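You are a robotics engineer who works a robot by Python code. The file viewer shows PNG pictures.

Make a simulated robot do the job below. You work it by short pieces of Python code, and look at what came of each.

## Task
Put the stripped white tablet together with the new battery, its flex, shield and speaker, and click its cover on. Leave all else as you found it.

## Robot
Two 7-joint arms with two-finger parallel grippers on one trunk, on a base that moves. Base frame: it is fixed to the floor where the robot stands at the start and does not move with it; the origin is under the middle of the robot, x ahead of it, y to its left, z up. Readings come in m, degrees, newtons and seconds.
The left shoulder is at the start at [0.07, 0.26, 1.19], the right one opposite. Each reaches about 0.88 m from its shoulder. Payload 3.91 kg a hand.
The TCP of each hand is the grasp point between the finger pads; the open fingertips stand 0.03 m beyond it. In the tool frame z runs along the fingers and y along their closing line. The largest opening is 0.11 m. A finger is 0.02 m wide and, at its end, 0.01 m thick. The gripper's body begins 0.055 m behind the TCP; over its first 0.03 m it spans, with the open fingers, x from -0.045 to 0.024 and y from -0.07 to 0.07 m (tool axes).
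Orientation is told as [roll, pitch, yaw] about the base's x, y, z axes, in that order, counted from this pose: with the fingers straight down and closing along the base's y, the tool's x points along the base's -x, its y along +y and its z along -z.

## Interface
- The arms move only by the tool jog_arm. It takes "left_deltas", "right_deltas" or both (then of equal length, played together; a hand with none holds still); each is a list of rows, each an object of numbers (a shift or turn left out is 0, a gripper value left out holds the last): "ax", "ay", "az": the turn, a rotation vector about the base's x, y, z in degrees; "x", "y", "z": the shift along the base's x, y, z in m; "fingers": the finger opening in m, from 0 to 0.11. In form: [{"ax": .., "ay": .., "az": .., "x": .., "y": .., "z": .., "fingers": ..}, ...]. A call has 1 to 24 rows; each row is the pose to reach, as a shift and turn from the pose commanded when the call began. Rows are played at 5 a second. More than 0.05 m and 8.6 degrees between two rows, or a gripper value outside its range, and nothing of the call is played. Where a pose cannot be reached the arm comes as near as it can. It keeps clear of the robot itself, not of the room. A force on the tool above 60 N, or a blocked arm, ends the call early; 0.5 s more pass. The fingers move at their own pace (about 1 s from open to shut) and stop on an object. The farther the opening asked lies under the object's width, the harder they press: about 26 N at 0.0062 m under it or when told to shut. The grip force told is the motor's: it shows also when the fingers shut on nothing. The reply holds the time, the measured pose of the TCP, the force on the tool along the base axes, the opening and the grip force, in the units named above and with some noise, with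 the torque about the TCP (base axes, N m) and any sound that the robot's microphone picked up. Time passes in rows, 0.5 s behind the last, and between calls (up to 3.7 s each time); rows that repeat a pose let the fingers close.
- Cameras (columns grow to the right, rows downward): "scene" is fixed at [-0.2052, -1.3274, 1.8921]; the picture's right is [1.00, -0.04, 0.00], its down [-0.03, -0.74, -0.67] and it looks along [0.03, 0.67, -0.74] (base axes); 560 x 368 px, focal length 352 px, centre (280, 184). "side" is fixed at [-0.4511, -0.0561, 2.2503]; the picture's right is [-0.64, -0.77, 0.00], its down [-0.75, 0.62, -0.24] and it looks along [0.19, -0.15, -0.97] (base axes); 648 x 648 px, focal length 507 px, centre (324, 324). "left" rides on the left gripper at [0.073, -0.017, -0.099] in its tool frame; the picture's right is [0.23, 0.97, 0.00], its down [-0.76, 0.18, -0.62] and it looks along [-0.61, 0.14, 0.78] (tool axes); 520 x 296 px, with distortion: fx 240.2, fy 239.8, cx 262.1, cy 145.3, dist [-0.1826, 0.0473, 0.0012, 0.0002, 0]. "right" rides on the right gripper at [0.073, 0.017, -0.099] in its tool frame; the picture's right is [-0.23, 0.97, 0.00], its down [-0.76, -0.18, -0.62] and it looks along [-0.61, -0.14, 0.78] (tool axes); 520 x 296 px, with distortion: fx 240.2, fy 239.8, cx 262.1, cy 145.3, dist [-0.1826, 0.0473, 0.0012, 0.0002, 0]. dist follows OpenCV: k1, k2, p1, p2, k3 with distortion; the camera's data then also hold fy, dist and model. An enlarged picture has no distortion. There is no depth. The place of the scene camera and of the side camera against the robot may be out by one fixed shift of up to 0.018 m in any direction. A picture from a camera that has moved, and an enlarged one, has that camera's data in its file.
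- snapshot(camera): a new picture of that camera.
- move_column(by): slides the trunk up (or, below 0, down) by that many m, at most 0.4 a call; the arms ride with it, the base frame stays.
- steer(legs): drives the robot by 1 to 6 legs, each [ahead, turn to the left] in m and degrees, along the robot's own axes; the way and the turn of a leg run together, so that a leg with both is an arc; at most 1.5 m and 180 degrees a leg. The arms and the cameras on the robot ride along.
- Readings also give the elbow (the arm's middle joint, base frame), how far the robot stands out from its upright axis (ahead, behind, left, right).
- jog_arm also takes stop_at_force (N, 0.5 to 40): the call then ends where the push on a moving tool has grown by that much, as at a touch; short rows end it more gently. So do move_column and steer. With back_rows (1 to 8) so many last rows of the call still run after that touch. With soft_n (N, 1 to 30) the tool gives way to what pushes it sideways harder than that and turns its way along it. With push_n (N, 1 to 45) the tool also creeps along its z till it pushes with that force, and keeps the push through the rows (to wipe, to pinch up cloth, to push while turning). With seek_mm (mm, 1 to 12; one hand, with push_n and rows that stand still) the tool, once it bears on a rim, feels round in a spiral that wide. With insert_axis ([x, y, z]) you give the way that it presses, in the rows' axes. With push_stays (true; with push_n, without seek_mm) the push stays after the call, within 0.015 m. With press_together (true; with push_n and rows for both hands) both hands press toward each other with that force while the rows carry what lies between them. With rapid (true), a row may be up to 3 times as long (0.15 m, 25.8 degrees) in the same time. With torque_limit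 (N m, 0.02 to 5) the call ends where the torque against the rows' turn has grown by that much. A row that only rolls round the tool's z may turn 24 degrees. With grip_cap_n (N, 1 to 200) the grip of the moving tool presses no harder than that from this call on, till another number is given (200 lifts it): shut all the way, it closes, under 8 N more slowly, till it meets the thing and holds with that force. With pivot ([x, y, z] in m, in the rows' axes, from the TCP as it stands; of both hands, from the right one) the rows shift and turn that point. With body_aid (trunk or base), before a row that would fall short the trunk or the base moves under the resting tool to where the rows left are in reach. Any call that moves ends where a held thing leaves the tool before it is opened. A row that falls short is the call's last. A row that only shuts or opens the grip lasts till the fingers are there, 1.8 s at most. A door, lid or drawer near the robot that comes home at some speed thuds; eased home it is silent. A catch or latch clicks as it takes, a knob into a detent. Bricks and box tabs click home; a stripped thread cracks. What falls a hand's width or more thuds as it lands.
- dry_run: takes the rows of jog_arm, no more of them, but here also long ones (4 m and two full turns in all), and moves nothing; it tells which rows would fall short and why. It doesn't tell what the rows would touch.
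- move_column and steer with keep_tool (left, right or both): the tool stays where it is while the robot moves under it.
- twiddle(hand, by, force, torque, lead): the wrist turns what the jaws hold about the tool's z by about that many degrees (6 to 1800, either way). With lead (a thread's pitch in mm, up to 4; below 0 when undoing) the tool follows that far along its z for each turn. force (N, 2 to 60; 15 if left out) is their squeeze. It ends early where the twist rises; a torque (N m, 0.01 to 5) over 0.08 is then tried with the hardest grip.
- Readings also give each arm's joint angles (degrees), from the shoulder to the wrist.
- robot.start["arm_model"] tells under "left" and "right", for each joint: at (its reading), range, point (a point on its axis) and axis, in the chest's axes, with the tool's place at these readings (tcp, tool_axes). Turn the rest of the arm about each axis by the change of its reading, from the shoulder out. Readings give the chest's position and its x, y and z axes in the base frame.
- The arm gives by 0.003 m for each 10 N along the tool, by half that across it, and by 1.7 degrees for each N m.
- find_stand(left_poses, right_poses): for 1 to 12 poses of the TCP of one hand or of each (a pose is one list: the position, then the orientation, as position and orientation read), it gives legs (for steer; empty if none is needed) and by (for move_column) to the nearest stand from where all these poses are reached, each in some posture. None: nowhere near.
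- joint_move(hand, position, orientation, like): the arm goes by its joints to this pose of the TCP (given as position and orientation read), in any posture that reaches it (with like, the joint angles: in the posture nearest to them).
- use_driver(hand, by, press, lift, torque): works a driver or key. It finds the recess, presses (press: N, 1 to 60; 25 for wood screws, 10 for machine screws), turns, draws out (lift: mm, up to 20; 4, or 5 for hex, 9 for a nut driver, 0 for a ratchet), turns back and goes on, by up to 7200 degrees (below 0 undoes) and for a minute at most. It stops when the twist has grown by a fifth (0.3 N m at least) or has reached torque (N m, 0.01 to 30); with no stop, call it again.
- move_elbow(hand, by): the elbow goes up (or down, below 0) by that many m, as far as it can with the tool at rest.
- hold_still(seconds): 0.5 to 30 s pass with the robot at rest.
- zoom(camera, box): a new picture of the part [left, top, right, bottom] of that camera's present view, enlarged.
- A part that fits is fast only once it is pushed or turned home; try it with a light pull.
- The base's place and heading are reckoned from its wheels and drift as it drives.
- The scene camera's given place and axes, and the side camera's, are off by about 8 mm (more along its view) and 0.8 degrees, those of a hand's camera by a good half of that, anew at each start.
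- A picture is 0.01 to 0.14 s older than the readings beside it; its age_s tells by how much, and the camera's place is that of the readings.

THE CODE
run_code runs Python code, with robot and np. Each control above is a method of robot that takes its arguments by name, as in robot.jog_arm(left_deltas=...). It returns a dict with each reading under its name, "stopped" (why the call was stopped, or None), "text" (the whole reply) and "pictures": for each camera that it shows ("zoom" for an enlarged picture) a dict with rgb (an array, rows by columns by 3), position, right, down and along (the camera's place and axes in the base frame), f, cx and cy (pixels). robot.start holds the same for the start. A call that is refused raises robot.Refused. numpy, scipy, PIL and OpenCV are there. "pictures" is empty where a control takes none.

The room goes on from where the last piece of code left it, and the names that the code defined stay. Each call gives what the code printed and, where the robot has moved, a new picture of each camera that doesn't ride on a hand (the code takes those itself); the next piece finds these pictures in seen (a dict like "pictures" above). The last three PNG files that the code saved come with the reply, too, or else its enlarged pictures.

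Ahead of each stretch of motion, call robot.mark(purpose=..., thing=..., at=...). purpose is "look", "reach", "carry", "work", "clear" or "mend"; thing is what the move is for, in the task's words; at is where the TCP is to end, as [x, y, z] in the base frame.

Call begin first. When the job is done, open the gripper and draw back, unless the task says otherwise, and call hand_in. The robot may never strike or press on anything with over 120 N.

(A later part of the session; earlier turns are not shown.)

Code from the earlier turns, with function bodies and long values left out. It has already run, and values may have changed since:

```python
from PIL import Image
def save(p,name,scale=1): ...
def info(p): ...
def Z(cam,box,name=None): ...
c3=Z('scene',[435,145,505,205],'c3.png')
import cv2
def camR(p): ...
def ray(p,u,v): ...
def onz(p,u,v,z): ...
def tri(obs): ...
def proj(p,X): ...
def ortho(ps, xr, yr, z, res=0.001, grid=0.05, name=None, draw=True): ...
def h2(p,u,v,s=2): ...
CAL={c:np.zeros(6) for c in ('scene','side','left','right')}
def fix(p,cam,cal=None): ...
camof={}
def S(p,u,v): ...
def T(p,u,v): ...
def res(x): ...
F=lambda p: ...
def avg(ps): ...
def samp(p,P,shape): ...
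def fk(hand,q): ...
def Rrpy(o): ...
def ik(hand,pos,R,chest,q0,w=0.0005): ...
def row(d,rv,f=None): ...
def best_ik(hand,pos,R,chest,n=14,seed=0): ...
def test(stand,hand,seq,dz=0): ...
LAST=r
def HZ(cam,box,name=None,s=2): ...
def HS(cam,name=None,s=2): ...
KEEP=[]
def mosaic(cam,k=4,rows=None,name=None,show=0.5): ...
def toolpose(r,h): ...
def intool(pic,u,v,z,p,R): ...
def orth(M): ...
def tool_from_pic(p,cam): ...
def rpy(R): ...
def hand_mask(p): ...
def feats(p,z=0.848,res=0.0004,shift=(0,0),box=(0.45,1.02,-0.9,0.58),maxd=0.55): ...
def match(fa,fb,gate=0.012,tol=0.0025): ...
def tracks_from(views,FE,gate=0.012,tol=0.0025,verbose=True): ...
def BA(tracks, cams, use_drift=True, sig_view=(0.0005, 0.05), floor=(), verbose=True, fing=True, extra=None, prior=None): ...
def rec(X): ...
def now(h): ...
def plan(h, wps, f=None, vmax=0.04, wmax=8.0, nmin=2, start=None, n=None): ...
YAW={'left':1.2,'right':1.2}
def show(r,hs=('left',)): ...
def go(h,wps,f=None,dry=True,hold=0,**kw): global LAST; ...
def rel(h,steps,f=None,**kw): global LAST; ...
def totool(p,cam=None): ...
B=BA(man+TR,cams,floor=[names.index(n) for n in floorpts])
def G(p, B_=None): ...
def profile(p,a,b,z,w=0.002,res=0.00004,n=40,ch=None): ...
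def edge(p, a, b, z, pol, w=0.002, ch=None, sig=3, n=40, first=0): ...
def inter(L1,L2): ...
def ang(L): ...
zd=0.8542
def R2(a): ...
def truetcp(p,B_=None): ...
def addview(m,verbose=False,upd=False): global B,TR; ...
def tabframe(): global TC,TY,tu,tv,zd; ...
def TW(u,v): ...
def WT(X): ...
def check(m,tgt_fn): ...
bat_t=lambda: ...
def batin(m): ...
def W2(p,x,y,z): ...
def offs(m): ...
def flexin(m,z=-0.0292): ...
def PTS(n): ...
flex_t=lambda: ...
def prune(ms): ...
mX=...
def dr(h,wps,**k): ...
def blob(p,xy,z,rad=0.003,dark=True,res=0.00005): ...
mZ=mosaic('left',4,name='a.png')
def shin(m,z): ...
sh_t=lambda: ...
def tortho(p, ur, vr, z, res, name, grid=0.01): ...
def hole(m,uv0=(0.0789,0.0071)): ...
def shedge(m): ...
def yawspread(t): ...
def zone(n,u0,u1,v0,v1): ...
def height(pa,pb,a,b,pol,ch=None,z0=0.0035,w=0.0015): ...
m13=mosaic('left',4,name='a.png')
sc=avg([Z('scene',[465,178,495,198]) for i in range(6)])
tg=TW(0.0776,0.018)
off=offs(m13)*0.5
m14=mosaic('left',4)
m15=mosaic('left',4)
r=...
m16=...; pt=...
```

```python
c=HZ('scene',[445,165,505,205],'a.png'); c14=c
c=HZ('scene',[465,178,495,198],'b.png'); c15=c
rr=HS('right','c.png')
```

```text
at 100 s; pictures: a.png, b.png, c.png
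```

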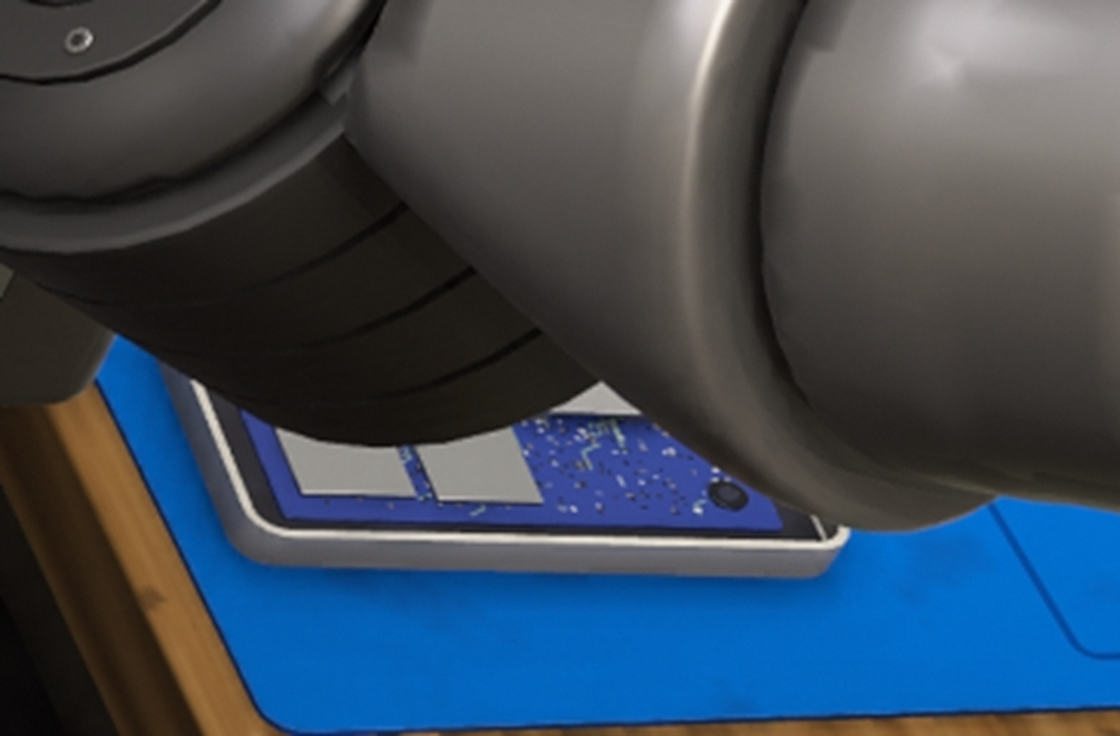

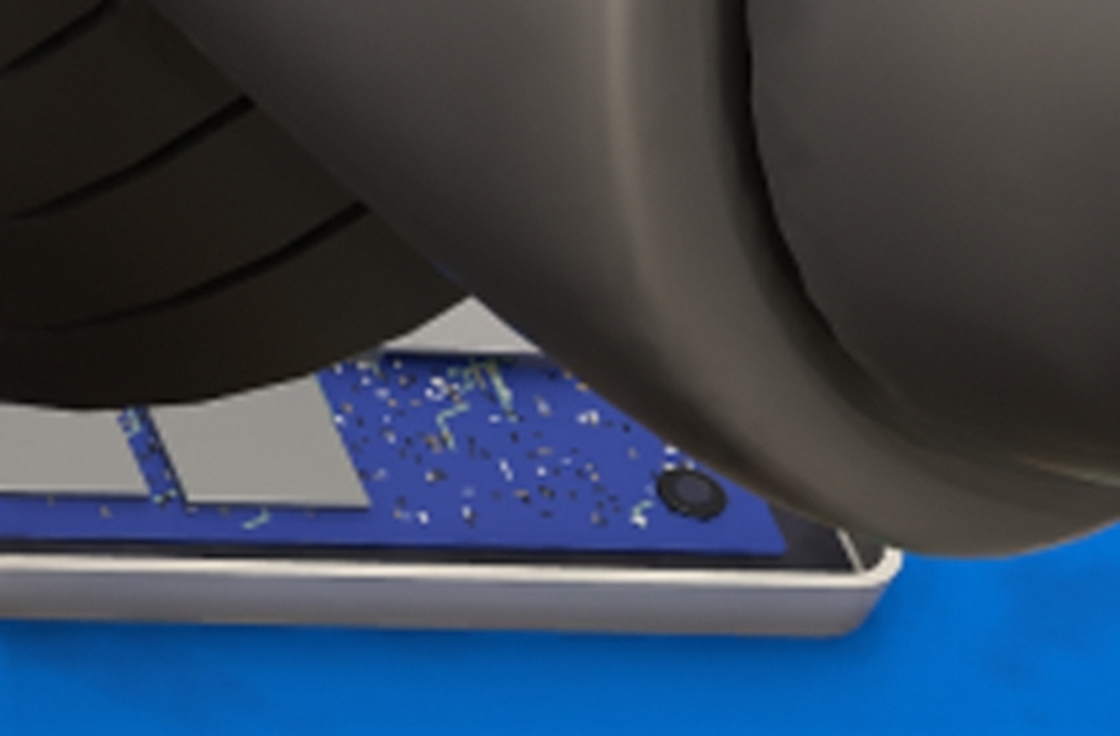

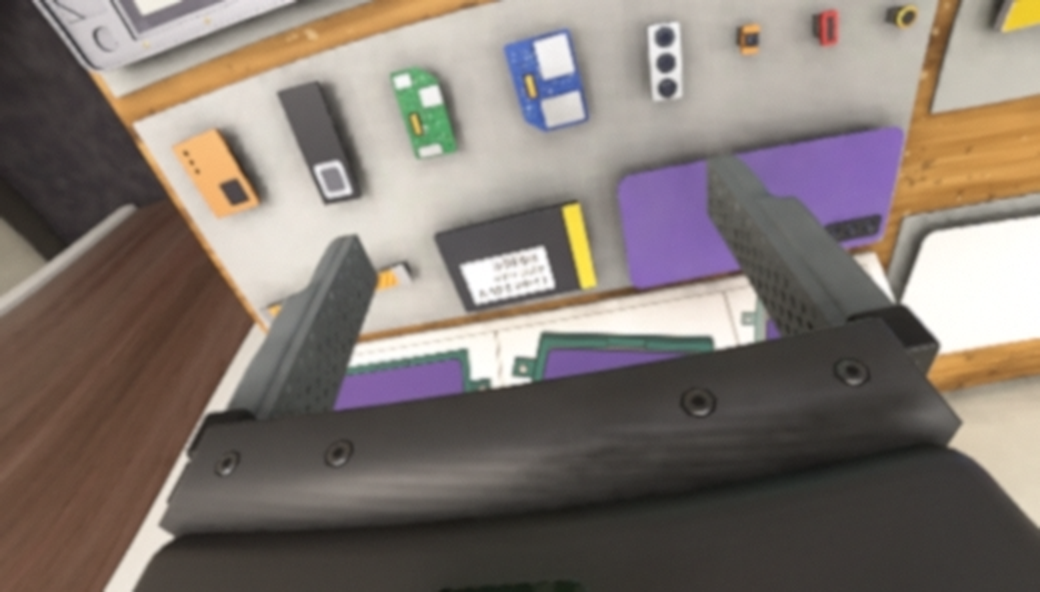

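```python
sc2=avg([Z('scene',[465,178,495,198]) for i in range(6)]); camof[id(sc2)]='scene'; KEEP.append(sc2)
for k in ('position','right','down','along'): sc2[k]=c3[k]
A=[tortho(G(s),(0.075,0.115),(-0.005,0.05),zd+0.0042,0.0001,None) for s in (sc,sc2)]
Image.fromarray(np.hstack(A)).save('a.png')
for s in (sc,sc2):
    L=edge(G(s),TW(0.0873,0.016),TW(0.0873,0.031),zd+0.0042,1,w=0.003,ch=(1,0.3,-0.5)); print(WT(L[0])*1e3,WT(L[1])*1e3)
print(r['text'])
a=HZ('side',[0,60,150,210],'b.png',1.5); b=HZ('side',[0,150,130,280],'c.png',1.5)
```

```text
[86.5761 16.    ] [86.8237 31.    ]
[89.2795 16.    ] [89.2965 31.    ]
time_s: 100.2
left_position: [0.5173, 0.4455, 0.9103]
left_orientation: [0.1, -0.2, -154.9]
left_force: [0.2, 0.4, -1.3]
left_ft_torque: [-0.01, -0.01, 0.0]
left_opening: 0.0538
left_grasp_force: 0.1
left_joint angles: [108.0, 77.1, -134.0, 36.9, -76.9, 23.4, -105.1]
left_elbow: [0.3938, 0.2379, 1.2092]
right_position: [0.666, -0.8228, 0.9942]
right_orientation: [0.0, 0.0, 1.2]
right_force: [-0.9, -0.2, -0.3]
right_ft_torque: [0.01, 0.01, 0.01]
right_opening: 0.1102
right_grasp_force: 0.0
right_joint angles: [-35.5, 131.4, 16.9, 119.7, -51.7, 16.3, 144.5]
right_elbow: [0.4883, -0.9192, 1.3882]
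left joints allow a turn about the tool's z of: [70.0, -280.0]
trunk travel left (down, up): [-0.709, 0.231]
robot x, y, heading: [0.2346, -0.3876, 1.2]
stands out: [0.477, 0.284, 0.898, 0.622]
chest position: [0.233, -0.3879, 1.1964]
chest axes: [[0.9998, 0.0212, -0.0001], [-0.0212, 0.9998, -0.0001], [0.0001, 0.0001, 1.0]]
heard: pop, pop
at 100 s; pictures: a.png, b.png, c.png
```

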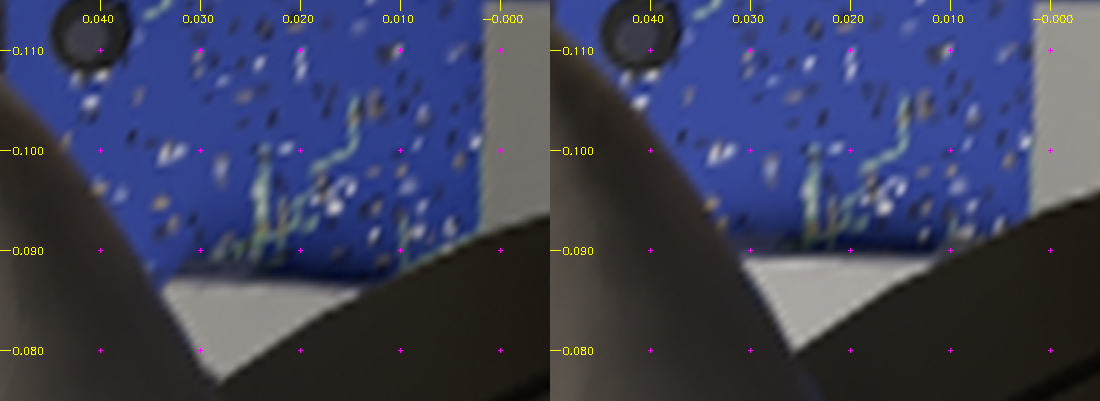

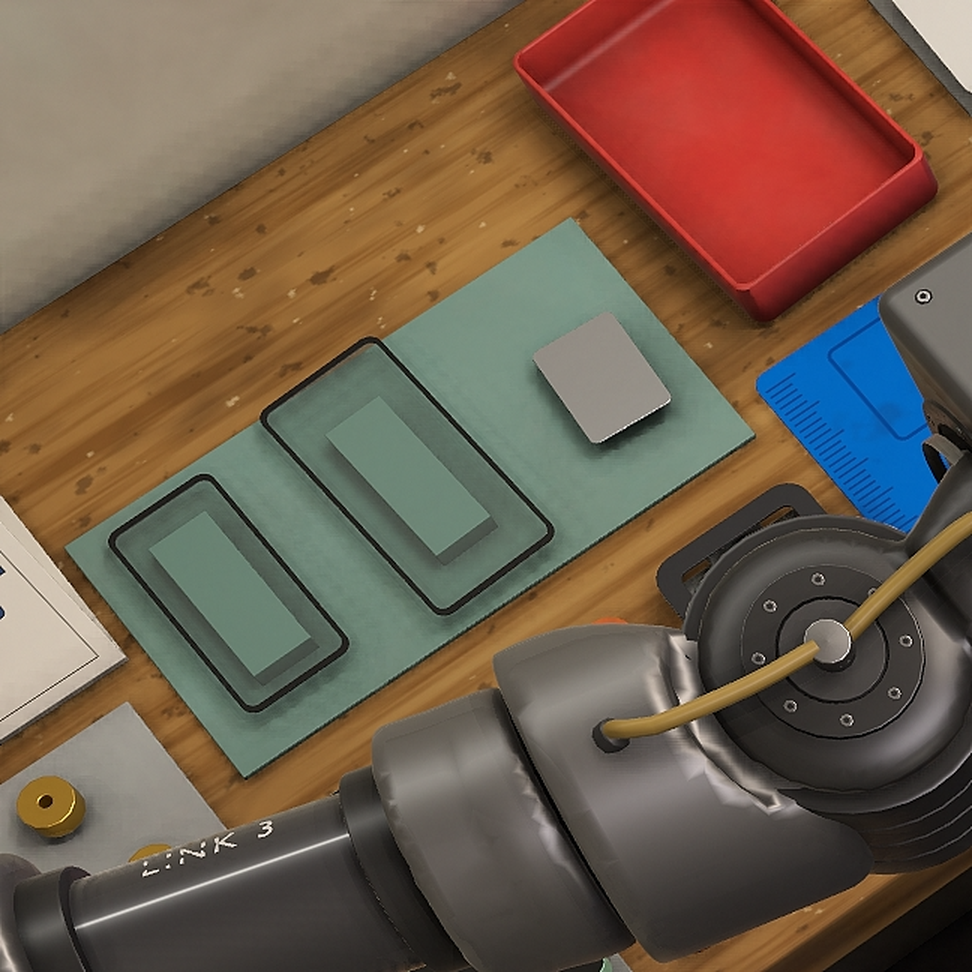

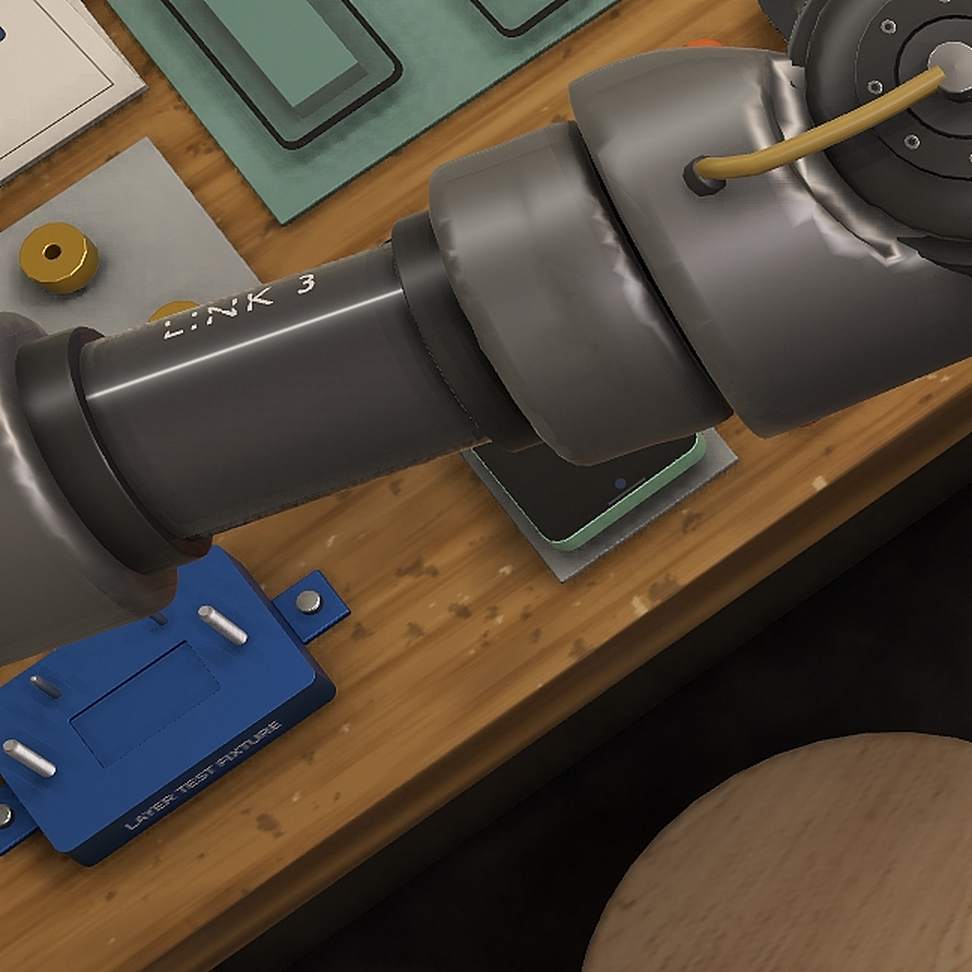

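```python
g16=G(m16); gX=G(mX)
def hgt(pa,pb,a,b,pol,z0,ch=None,w=0.002):
    out=[]
    for z in (z0-0.001,z0+0.001):
        e=[edge(p,a,b,z,pol,w=w,ch=ch) for p in (pa,pb)]; mid=[(x[0]+x[1])/2 for x in e]; t=np.array(b)-np.array(a); n=np.array([-t[1],t[0]])/np.linalg.norm(t); out.append((mid[0]-mid[1])@n)
    return round((z0-0.001+0.002*out[0]/(out[0]-out[1])),5),np.round(np.array(out)*1e3,2)
print(hgt(g16,gX,(0.533,0.4402),(0.519,0.4334),-1,0.852,ch=(1,0,-1)))
XR=np.array([rec(x) for x in B['X']]); m=(XR[:,1]>0.38)&(XR[:,0]<0.62); print(np.percentile(XR[m,2],[10,50,90]),m.sum())
zs=0.852
L1=edge(g16,(0.533,0.4402),(0.519,0.4334),zs,-1,ch=(1,0,-1)); L2=edge(g16,(0.5155,0.435),(0.501,0.465),zs,-1,ch=(1,0,-1)); L3=edge(g16,(0.503,0.4735),(0.514,0.4788),zs,-1,ch=(1,0,-1))
print(L1[:2],L2[:2],L3[:2],ang(L1),ang(L2),ang(L3)); print(inter(L1,L2),inter(L2,L3),np.linalg.norm(inter(L1,L2)-inter(L2,L3)))
a=HZ('left',[215,65,305,120],'a.png')
```

```text
(np.float64(0.85512), array([0.23, 0.12]))
[0.8487 0.8494 0.8512] 28
(array([0.5325, 0.4413]), array([0.5184, 0.4345])) (array([0.5164, 0.4354]), array([0.5021, 0.4655])) (array([0.5035, 0.4725]), array([0.5144, 0.4779])) -154.1273586704478 115.27917200387192 26.500160777014738
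[0.5171 0.4339] [0.4997 0.4706] 0.04059917237786675
at 100 s; pictures: a.png
```

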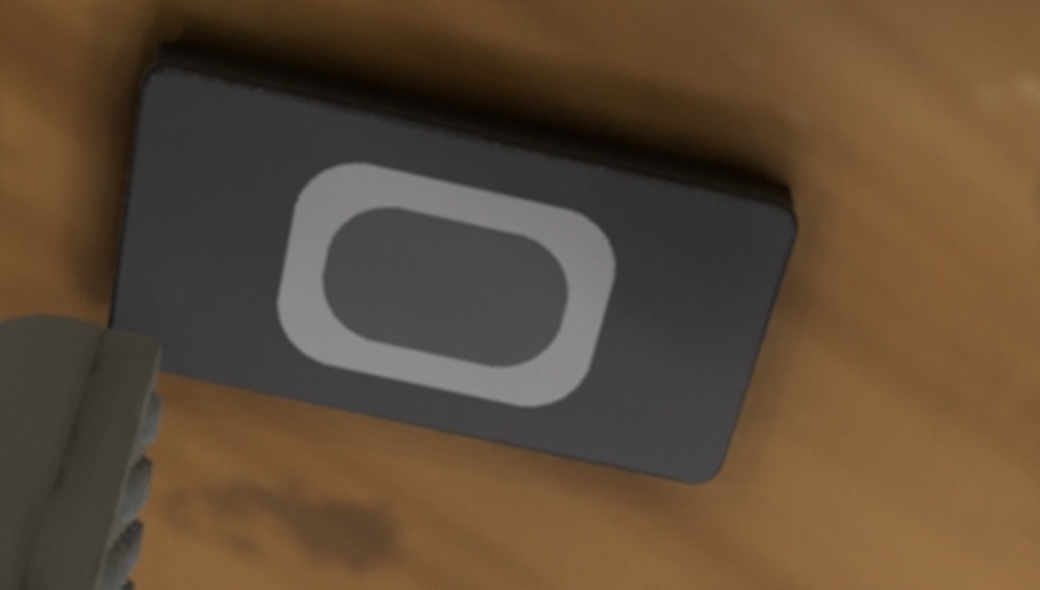

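```python
def ncc_z(pa,pb,xr,yr,zs):
    out=[]
    for z in zs:
        a=ortho([pa],xr,yr,z,0.0001,draw=False).astype(np.float32).mean(2); b=ortho([pb],xr,yr,z,0.0001,draw=False).astype(np.float32).mean(2)
        m=(a>0)&(b>0); out.append(np.corrcoef(a[m],b[m])[0,1])
    return zs[int(np.argmax(out))],max(out)
print('speaker top',ncc_z(g16,gX,(0.510,0.527),(0.443,0.455),np.arange(0.849,0.858,0.0002)))
print('bench',ncc_z(g16,gX,(0.53,0.565),(0.415,0.43),np.arange(0.845,0.853,0.0002)),ncc_z(g16,gX,(0.486,0.499),(0.43,0.458),np.arange(0.845,0.853,0.0002)))
zs=ncc_z(g16,gX,(0.510,0.527),(0.443,0.455),np.arange(0.849,0.858,0.0002))[0]
L1=edge(g16,(0.533,0.4402),(0.519,0.4334),zs,1,ch=(1,0,-1)); L2=edge(g16,(0.5155,0.435),(0.502,0.464),zs,1,ch=(1,0,-1)); L3=edge(g16,(0.503,0.4735),(0.514,0.4788),zs,1,ch=(1,0,-1))
print(ang(L1),ang(L2),ang(L3),inter(L1,L2),inter(L2,L3),np.linalg.norm(inter(L1,L2)-inter(L2,L3)))
I=ortho([g16],(0.50,0.535),(0.44,0.475),zs,0.0001,draw=False).astype(np.float32); m=(I.min(2)>100)
n,lab,st,ce=cv2.connectedComponentsWithStats(m.astype(np.uint8)); k=1+np.argmax(st[1:,4]); spc=np.array([0.535-ce[k][1]*0.0001,0.475-ce[k][0]*0.0001]); print('ring centre',spc,st[k])
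ortho([g16],(0.49,0.545),(0.425,0.49),zs,0.0001,0.01,'a.png');
```

```text
speaker top (np.float64(0.8541999999999994), np.float64(0.9929555653112774))
bench (np.float64(0.8473999999999997), np.float64(0.20143716730738084)) (np.float64(0.8497999999999994), np.float64(0.9895508086462206))
-155.29682660232933 114.78021629193795 25.260688656912393 [0.5169 0.4326] [0.4987 0.472 ] 0.04338406311153351
ring centre [0.5173 0.4568] [   68    79   230   196 15669]
at 100 s; pictures: a.png
```

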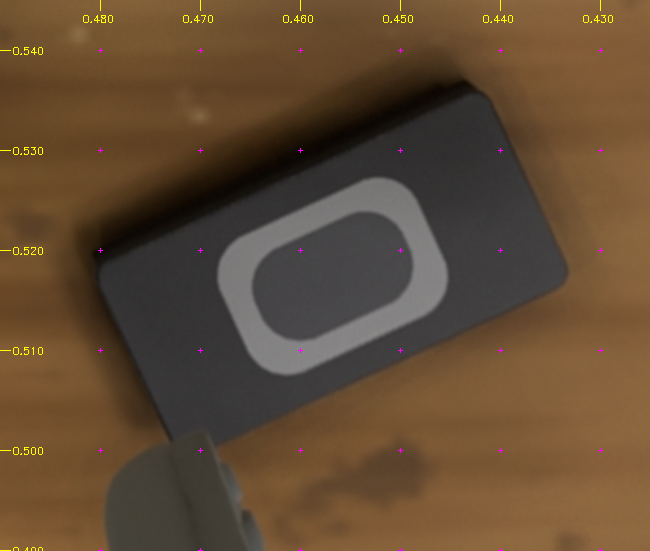

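```python
yw=204.9; tg=spc+R2(yw)@np.array([0.002,0]); off=offs(m16)
robot.mark(purpose='reach',thing='speaker',at=[tg[0],tg[1],0.8832])
r=go('left',[(np.r_[tg+(0.0005,-0.0015),0.899]+off,(0,0,yw)),(np.r_[tg,0.8852]+off,(0,0,yw))],vmax=0.01)
m17=mosaic('left',4,name='a.png'); pt,Rt=addview(m17)
XR=np.array([rec(x) for x in B['X']]); m=(XR[:,1]>0.38)&(XR[:,0]<0.62); print(np.percentile(XR[m,2],[10,50,90]),m.sum())
zs=ncc_z(G(m17),G(mX),(0.510,0.527),(0.443,0.455),np.arange(0.849,0.858,0.0002)); print(zs,zs[0]-pt[2])
ortho([totool(m17)],(-0.03,0.03),(-0.04,0.04),zs[0]-pt[2],0.0001,0.01,'b.png');
```

```text
t 101.5 stopped None
left cam-tcp [0.5153 0.4585 0.886 ] [   0.03   -0.13 -155.21] F [-0.1, 0.4, -0.5] T [0.0, 0.0, -0.01] open 0.0538 grip 0.1 q [97.6, 73.8, -136.0, 30.8, -69.9, 33.8, -104.2]
["left joints allow a turn about the tool's z of: [70.0, -290.0]", 'chest position: [0.233, -0.3878, 1.1964]']
adjusted tcp [0.5161 0.4577 0.8857] [   0.03   -0.19 -155.19] n 101
[0.8478 0.8487 0.853 ] 55
(np.float64(0.8535999999999995), np.float64(0.9303822595098907)) -0.032144761949442935
at 102 s; pictures: scene, side, a.png, b.png
```

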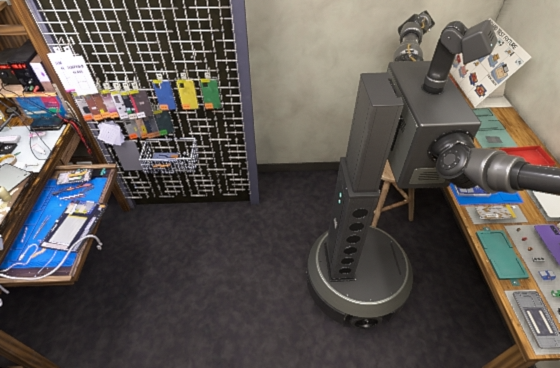

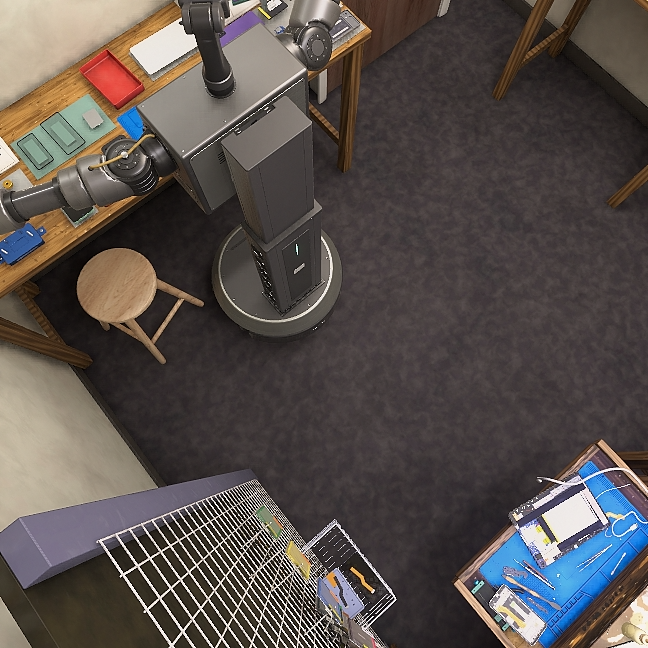

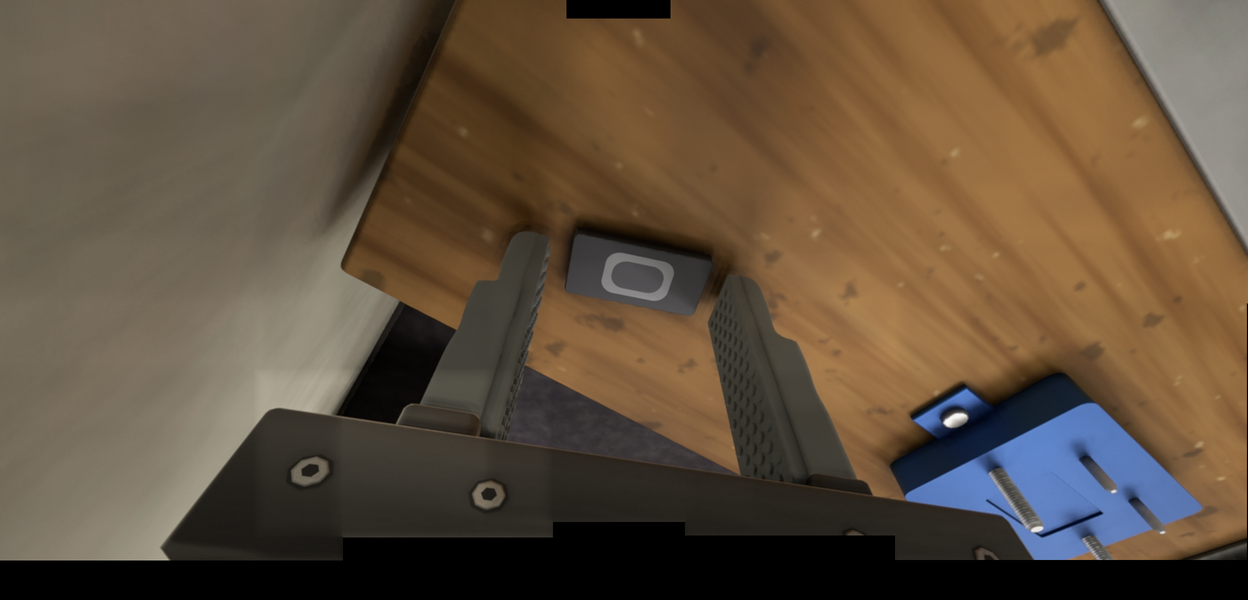

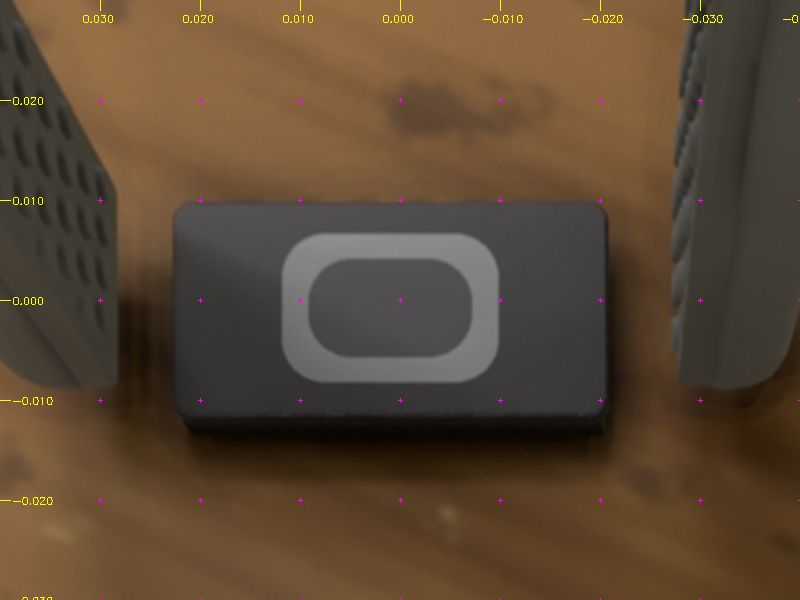

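```python
r=rel('left',[(-0.6,-0.8,-2.2,0,0,0,0.051),(-0.9,-1.2,-3.9,0,0,0,0.049),(-0.9,-1.2,-3.9,0,0,0,0.0445),(-0.9,-1.2,-3.9,0,0,0,0.039)])
m18=mosaic('left',4,name='a.png'); pt,Rt=addview(m18)
def spin(m,z=-0.029):
    q=totool(m); I=ortho([q],(-0.015,0.015),(-0.016,0.016),z,0.00005,draw=False).astype(np.float32).mean(2)
    th=(np.percentile(I,92)+np.percentile(I,30))/2; n,lab,st,ce=cv2.connectedComponentsWithStats((I>th).astype(np.uint8)); k=1+np.argmax(st[1:,4])
    cs,_=cv2.findContours((lab==k).astype(np.uint8),cv2.RETR_EXTERNAL,cv2.CHAIN_APPROX_NONE); mo=cv2.moments(cs[0]); c=np.array([0.015-mo['m01']/mo['m00']*0.00005,0.016-mo['m10']/mo['m00']*0.00005])
    a=-np.degrees(0.5*np.arctan2(2*mo['mu11'],mo['mu20']-mo['mu02'])); print('speaker in hand',c*1e3,'yaw',round(a,2),'ring size',st[k,2]*0.05,st[k,3]*0.05); return c,a
spin(m17,-0.0321); spin(m18)
ortho([totool(m18)],(-0.03,0.03),(-0.04,0.04),-0.029,0.0001,0.01,'b.png');
```

```text
t 103.7 stopped None
left cam-tcp [0.5133 0.457  0.8817] [   0.08   -0.04 -155.25] F [0.6, -0.1, 0.5] T [0.01, -0.03, -0.01] open 0.0435 grip 15.1 q [97.5, 74.7, -134.9, 32.4, -69.6, 32.3, -103.6]
["left joints allow a turn about the tool's z of: [70.0, -290.0]", 'chest position: [0.2331, -0.3879, 1.1964]']
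adjusted tcp [0.5146 0.4562 0.8814] [   0.07   -0.13 -155.24] n 115
speaker in hand [-0.6898  0.9895] yaw -0.67 ring size 21.75 14.950000000000001
speaker in hand [-1.7434  0.0927] yaw 0.05 ring size 21.85 15.100000000000001
at 104 s; pictures: scene, side, a.png, b.png
```

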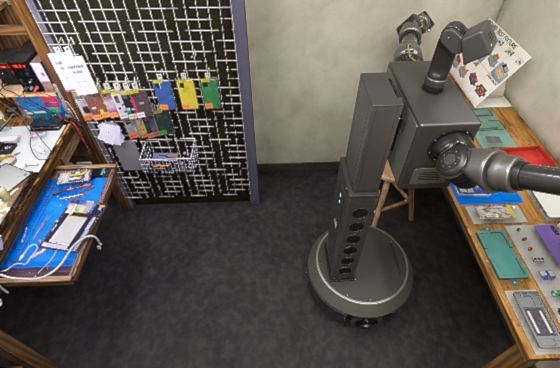

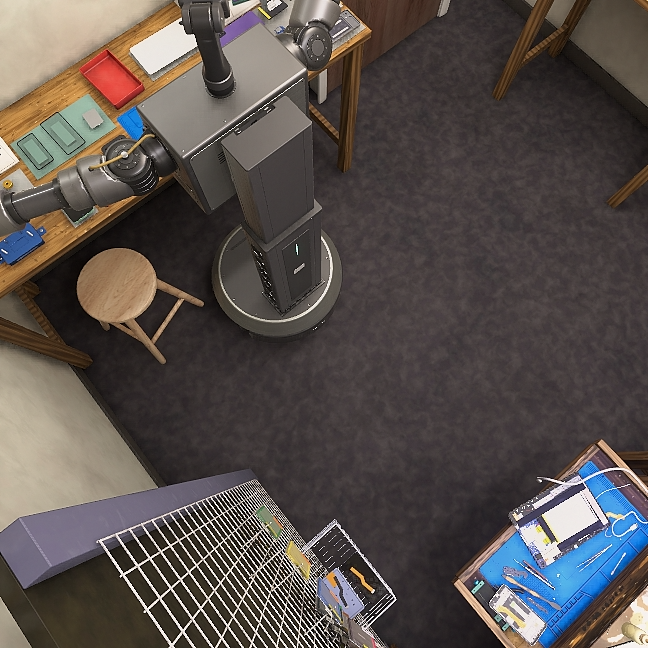

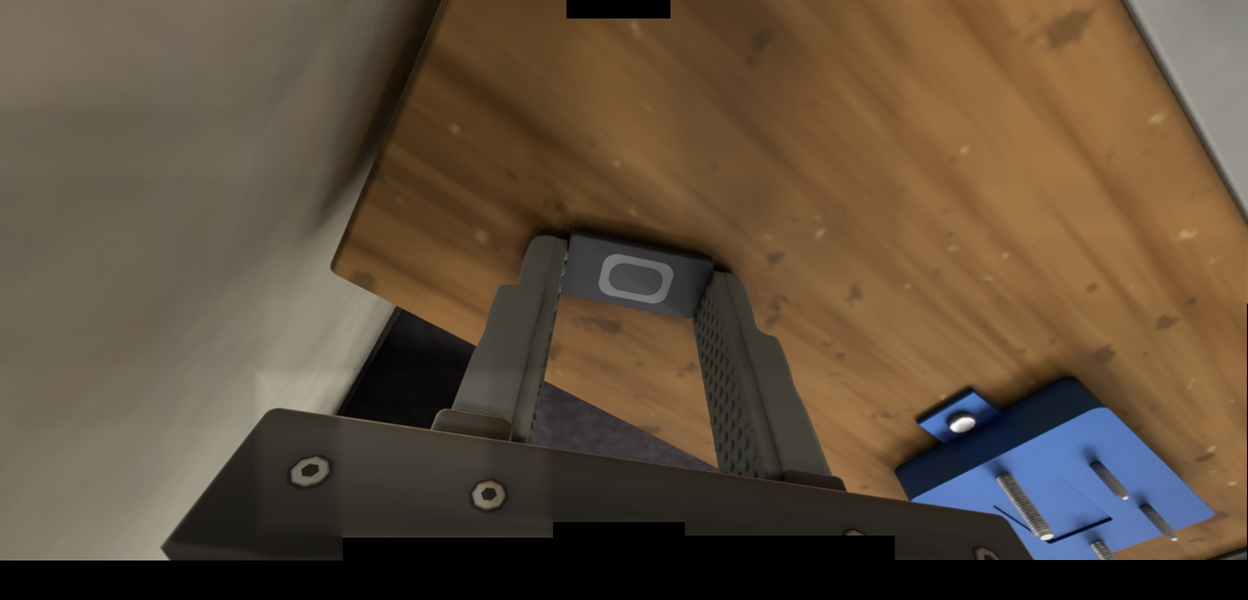

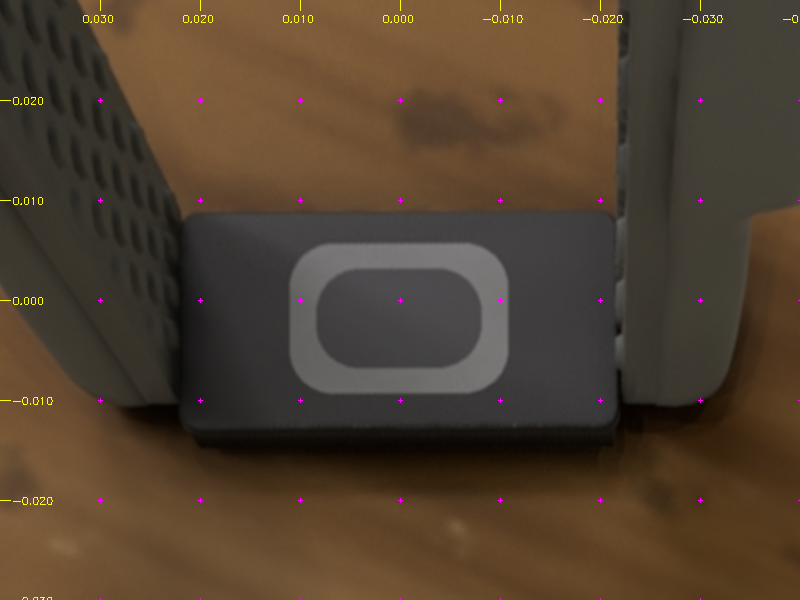

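```python
robot.mark(purpose='carry',thing='speaker',at=[0.585,-0.215,0.945])
r=go('left',[((0.517,0.451,0.91),(0,0,205)),((0.612,0.31,0.938),(0,0,215)),((0.65,0.08,0.942),(0,0,236)),((0.63,-0.12,0.945),(0,0,257)),((0.585,-0.215,0.945),(0,0,266.9))],vmax=0.04)
if r:
    prune([m17,m18])
    m19=mosaic('left',4,name='a.png'); m19['held']=[((-0.011,0.014),(-0.023,0.023),(0.028,0.035))]; pt,Rt=addview(m19); tabframe(); spin(m19)
chest=np.array(LAST['chest position']); Rc=np.array(LAST['chest axes']).T
def ikw(h,pos,o,q0): 
    return ik(h,Rc.T@(np.array(pos)-chest),Rc.T@Rrpy(o),np.zeros(3),np.array(q0,float))
qa=np.array(LAST['right_joint angles'])
qb,e,ea=ikw('right',(0.62,-0.52,0.95),(0,0,177),(105,20,-115,120,-65,0,40)); print(qb,e,ea)
for t in np.linspace(0,1,11):
    p,R,ps=fk('right',qa+(qb-qa)*t); print(round(t,1),Rc@p+chest,np.round(Rc@R[:,2],2),Rc@ps[3]+chest)
```

```text
t 108.4 stopped None
left cam-tcp [ 0.5872 -0.2152  0.9476] [ -0.25   0.43 -92.8 ] F [-0.5, 0.0, 0.1] T [0.01, -0.03, -0.01] open 0.0435 grip 15.2 q [108.5, 21.5, -111.3, 139.1, -68.1, 1.2, 110.5]
["left joints allow a turn about the tool's z of: [280.0, -60.0]", 'chest position: [0.2315, -0.3879, 1.1979]']
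adjusted tcp [ 0.5872 -0.2161  0.9471] [ -0.22   0.43 -92.83] n 150
tablet [ 0.5615 -0.3386] 266.84 0.8541
speaker in hand [-1.8903  0.116 ] yaw 0.3 ring size 21.900000000000002 15.100000000000001
[ 109.5758   18.6177 -112.4962  131.8691  -65.9553    3.5341   24.5318] 6.751996385317498e-05 3.804183301081805e-05
0.0 [ 0.6644 -0.8214  0.994 ] [ 0.  0. -1.] [ 0.4869 -0.9208  1.3887]
0.1 [ 0.6284 -0.8727  0.9921] [ 0.06  0.08 -1.  ] [ 0.4119 -0.9706  1.365 ]
0.2 [ 0.5986 -0.8793  0.9639] [ 0.11  0.21 -0.97] [ 0.3586 -1.0051  1.3107]
0.3 [ 0.5876 -0.8438  0.9268] [ 0.13  0.36 -0.92] [ 0.3381 -1.0224  1.2394]
0.4 [ 0.5939 -0.7766  0.8991] [ 0.12  0.52 -0.85] [ 0.3545 -1.0218  1.1683]
0.5 [ 0.6061 -0.6928  0.8907] [ 0.05  0.63 -0.77] [ 0.4033 -1.0038  1.1142]
0.6 [ 0.6121 -0.6096  0.8992] [-0.05  0.67 -0.74] [ 0.4732 -0.97    1.0901]
0.7 [ 0.6075 -0.5426  0.9145] [-0.16  0.63 -0.76] [ 0.5486 -0.9229  1.1023]
0.8 [ 0.5989 -0.5032  0.9267] [-0.21  0.49 -0.85] [ 0.6129 -0.8655  1.1493]
0.9 [ 0.5995 -0.4963  0.9348] [-0.16  0.27 -0.95] [ 0.6526 -0.801   1.2229]
1.0 [ 0.62 -0.52  0.95] [-0.  0. -1.] [ 0.6592 -0.7324  1.3099]
at 108 s; pictures: scene, side, a.png
```

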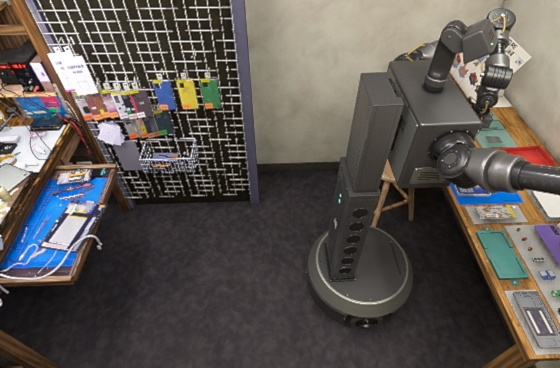

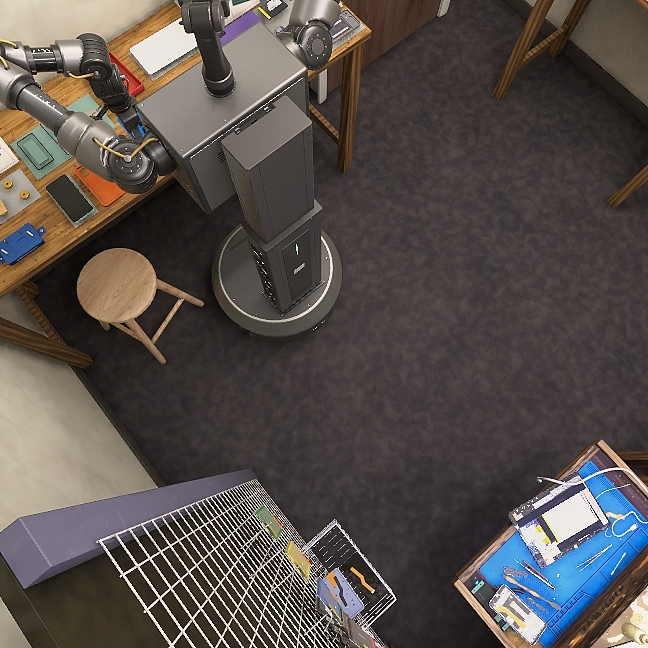

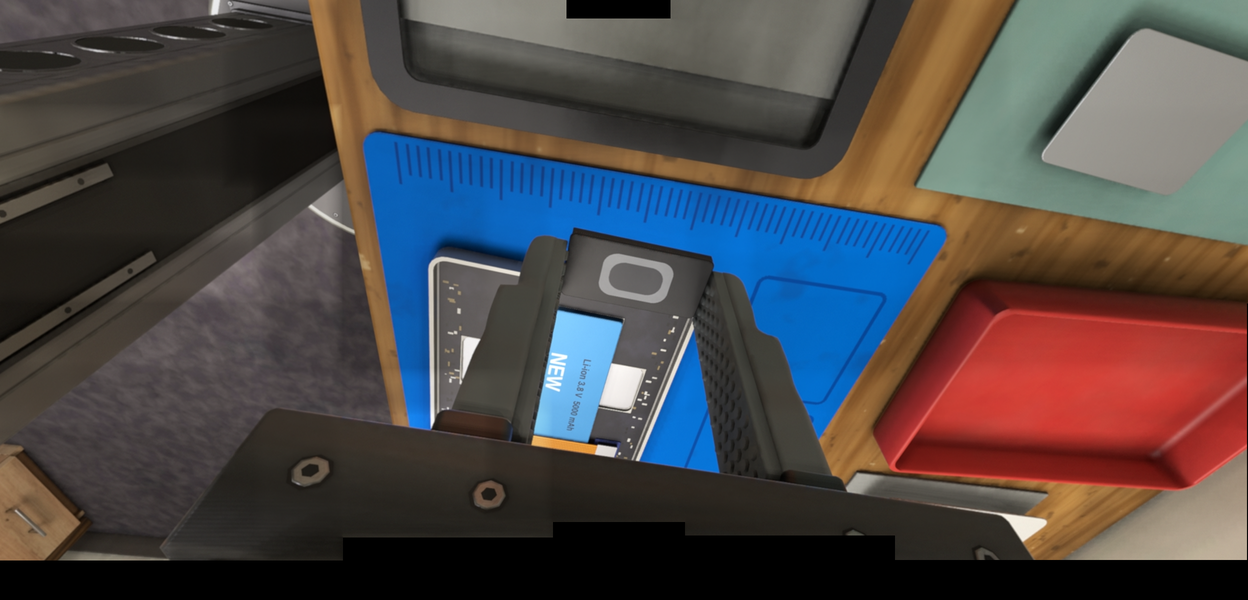

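```python
def swing(qa,qb,op=0.11):
    lo=9;dev=0; P=[]
    for t in np.linspace(0,1,21):
        p,R,ps=fk('right',qa+(qb-qa)*t); p=Rc@p+chest; R=Rc@R; P.append(p)
        for c in [(0,op/2+0.01,0.032),(0,-op/2-0.01,0.032),(0.09,0.017,-0.09),(-0.045,0.07,-0.055),(-0.045,-0.07,-0.055)]: lo=min(lo,(p+R@np.array(c))[2])
    P=np.array(P); return round(lo,3),round(P[:,2].min(),3),round(P[:,0].max(),3)
for pos in [(0.62,-0.52,1.0),(0.62,-0.50,1.03),(0.60,-0.47,1.03),(0.64,-0.54,1.03),(0.66,-0.56,1.02),(0.62,-0.5,1.05)]:
    for q0 in [(115,20,-115,130,-70,0,30),(130,20,-125,130,-60,10,30)]:
        qb,e,ea=ikw('right',pos,(0,0,177),q0); print(pos,np.round(qb),round(e,1),swing(qa,qb))
```

```text
(0.62, -0.52, 1.0) [ 117.   20. -110.  133.  -66.   12.   25.] 0.0 (np.float64(0.872), np.float64(0.922), np.float64(0.664))
(0.62, -0.52, 1.0) [ 124.   17. -121.  133.  -54.   12.   25.] 0.0 (np.float64(0.874), np.float64(0.925), np.float64(0.664))
(0.62, -0.5, 1.03) [ 120.   18. -107.  131.  -66.   17.   27.] 0.0 (np.float64(0.886), np.float64(0.938), np.float64(0.664))
(0.62, -0.5, 1.03) [ 128.   15. -118.  131.  -54.   17.   27.] 0.0 (np.float64(0.889), np.float64(0.941), np.float64(0.664))
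(0.6, -0.47, 1.03) [ 120.   13. -104.  132.  -65.   17.   34.] 0.0 (np.float64(0.887), np.float64(0.94), np.float64(0.664))
(0.6, -0.47, 1.03) [ 128.   10. -115.  132.  -53.   17.   34.] 0.0 (np.float64(0.892), np.float64(0.946), np.float64(0.664))
(0.64, -0.54, 1.03) [ 120.   24. -109.  130.  -67.   17.   19.] 0.0 (np.float64(0.886), np.float64(0.934), np.float64(0.664))
(0.64, -0.54, 1.03) [ 128.   21. -121.  130.  -55.   18.   19.] 0.0 (np.float64(0.886), np.float64(0.936), np.float64(0.664))
(0.66, -0.56, 1.02) [ 119.   27. -112.  127.  -68.   16.   12.] 0.0 (np.float64(0.878), np.float64(0.924), np.float64(0.664))
(0.66, -0.56, 1.02) [ 127.   23. -124.  127.  -56.   17.   13.] 0.0 (np.float64(0.878), np.float64(0.925), np.float64(0.664))
(0.62, -0.5, 1.05) [ 122.   18. -105.  131.  -66.   20.   27.] 0.0 (np.float64(0.896), np.float64(0.948), np.float64(0.664))
(0.62, -0.5, 1.05) [ 130.   15. -117.  131.  -54.   21.   27.] 0.0 (np.float64(0.899), np.float64(0.951), np.float64(0.664))
at 108 s; pictures: none, as the robot has not moved
```

```python
robot.mark(purpose='mend',thing='shield',at=[0.60,-0.47,1.05])
try:
    LAST=robot.joint_move(hand='right',position=[0.60,-0.47,1.05],orientation=[0,0,177],like=[130,10,-115,132,-53,21,34]); YAW['right']=177
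    show(LAST,('right','left'))
    n1=mosaic('right',4,name='a.png'); pt,Rt=addview(n1); tabframe()
    tortho(G(n1),(0.02,0.125),(-0.065,0.065),zd+0.0042,0.00014,'b.png')
except robot.Refused as e: print('refused',e)
```

```text
t 114.4 stopped None
right cam-tcp [ 0.6012 -0.47    1.0492] [ -0.06   0.11 176.9 ] F [-0.8, 0.8, 0.0] T [-0.01, -0.01, 0.0] open 0.1102 grip 0.0 q [128.8, 11.4, -111.1, 131.6, -55.4, 20.4, 33.6]
left cam-tcp [ 0.5871 -0.2153  0.9476] [ -0.25   0.41 -92.89] F [0.4, -1.2, -0.2] T [0.02, 0.04, -0.01] open 0.0435 grip 15.5 q [108.7, 21.4, -111.7, 139.1, -67.7, 1.1, 110.4]
['chest position: [0.2315, -0.3878, 1.198]']
adjusted tcp [ 0.6011 -0.4706  1.0493] [ -0.16   0.16 177.02] n 360
tablet [ 0.5616 -0.3387] 266.87 0.854
at 114 s; pictures: scene, side, a.png, b.png
```

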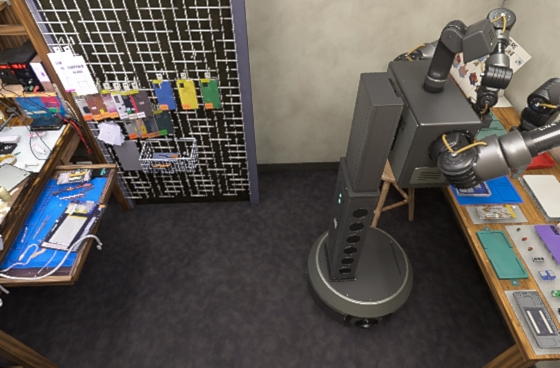

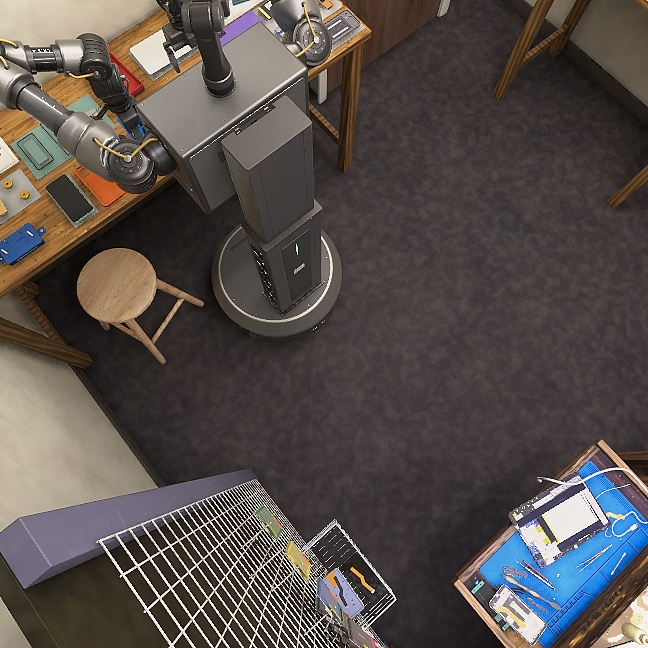

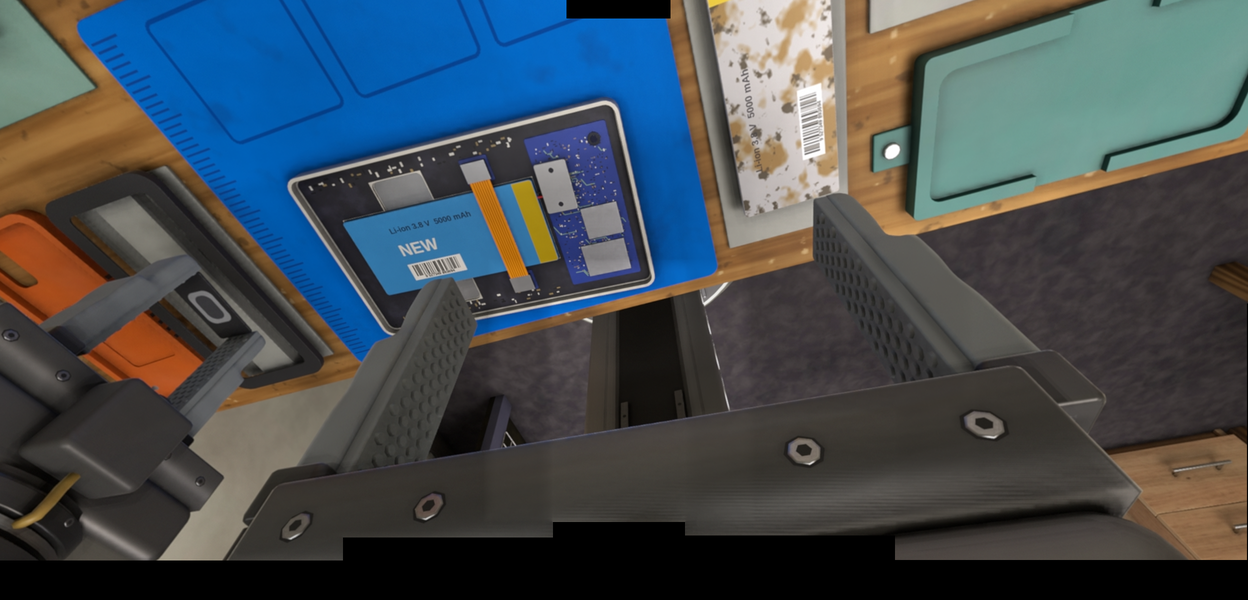

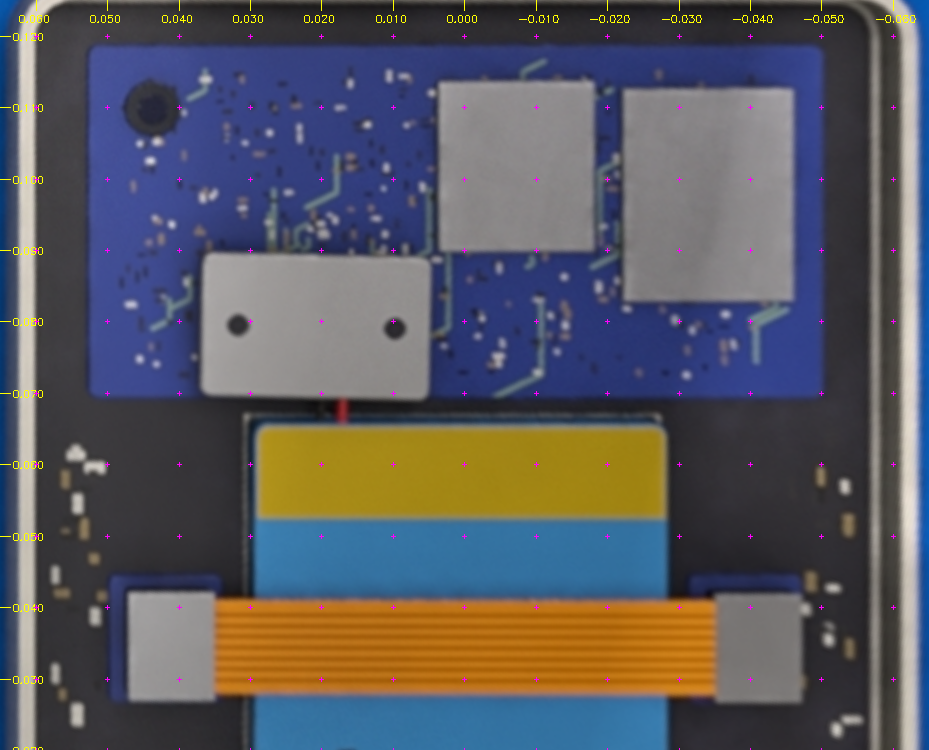

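```python
for c in ('right',): CAL[c]=B['cal'][c].copy()
print(B['cal'])
tg=TW(0.055,0.012); off=offs(n1)
robot.mark(purpose='mend',thing='new battery',at=[tg[0],tg[1],0.888])
r=go('right',[(np.r_[tg+(0.004,-0.012),0.95]+off,(0,0,177)),(np.r_[tg,0.897]+off,(0,0,177))],f=0.0,vmax=0.03)
if r:
    n2=mosaic('right',4,name='a.png'); pt,Rt=addview(n2); tabframe(); print(WT(pt)*1e3,(pt[2]-zd)*1e3)
    tortho(G(n2),(0.02,0.125),(-0.065,0.065),zd+0.0042,0.00014,'b.png')
```

```text
{'scene': array([ 0.0007, -0.0013,  0.0033,  0.0064, -0.0121, -0.0051]), 'side': array([-0.0023,  0.0129,  0.011 ,  0.0055,  0.0056, -0.0038]), 'left': array([-0.0023, -0.006 , -0.0012, -0.001 , -0.005 , -0.0034]), 'right': array([-0.0036, -0.0005, -0.002 ,  0.0033,  0.0095,  0.005 ])}
t 116.4 stopped None
right cam-tcp [ 0.5699 -0.3926  0.894 ] [  0.21  -0.13 176.91] F [-0.2, -0.7, -0.1] T [0.03, 0.0, 0.04] open 0.0 grip 18.8 q [108.8, -8.6, -119.6, 123.2, -53.1, -0.5, 40.8]
["right joints allow a turn about the tool's z of: [130.0, -210.0]", 'chest position: [0.2316, -0.3876, 1.1981]']
adjusted tcp [ 0.5705 -0.3932  0.895 ] [  0.12  -0.06 176.97] n 486
tablet [ 0.5615 -0.3388] 266.87 0.8537
[53.8828 11.921 ] 41.24663693962616
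at 116 s; pictures: scene, side, a.png, b.png
```

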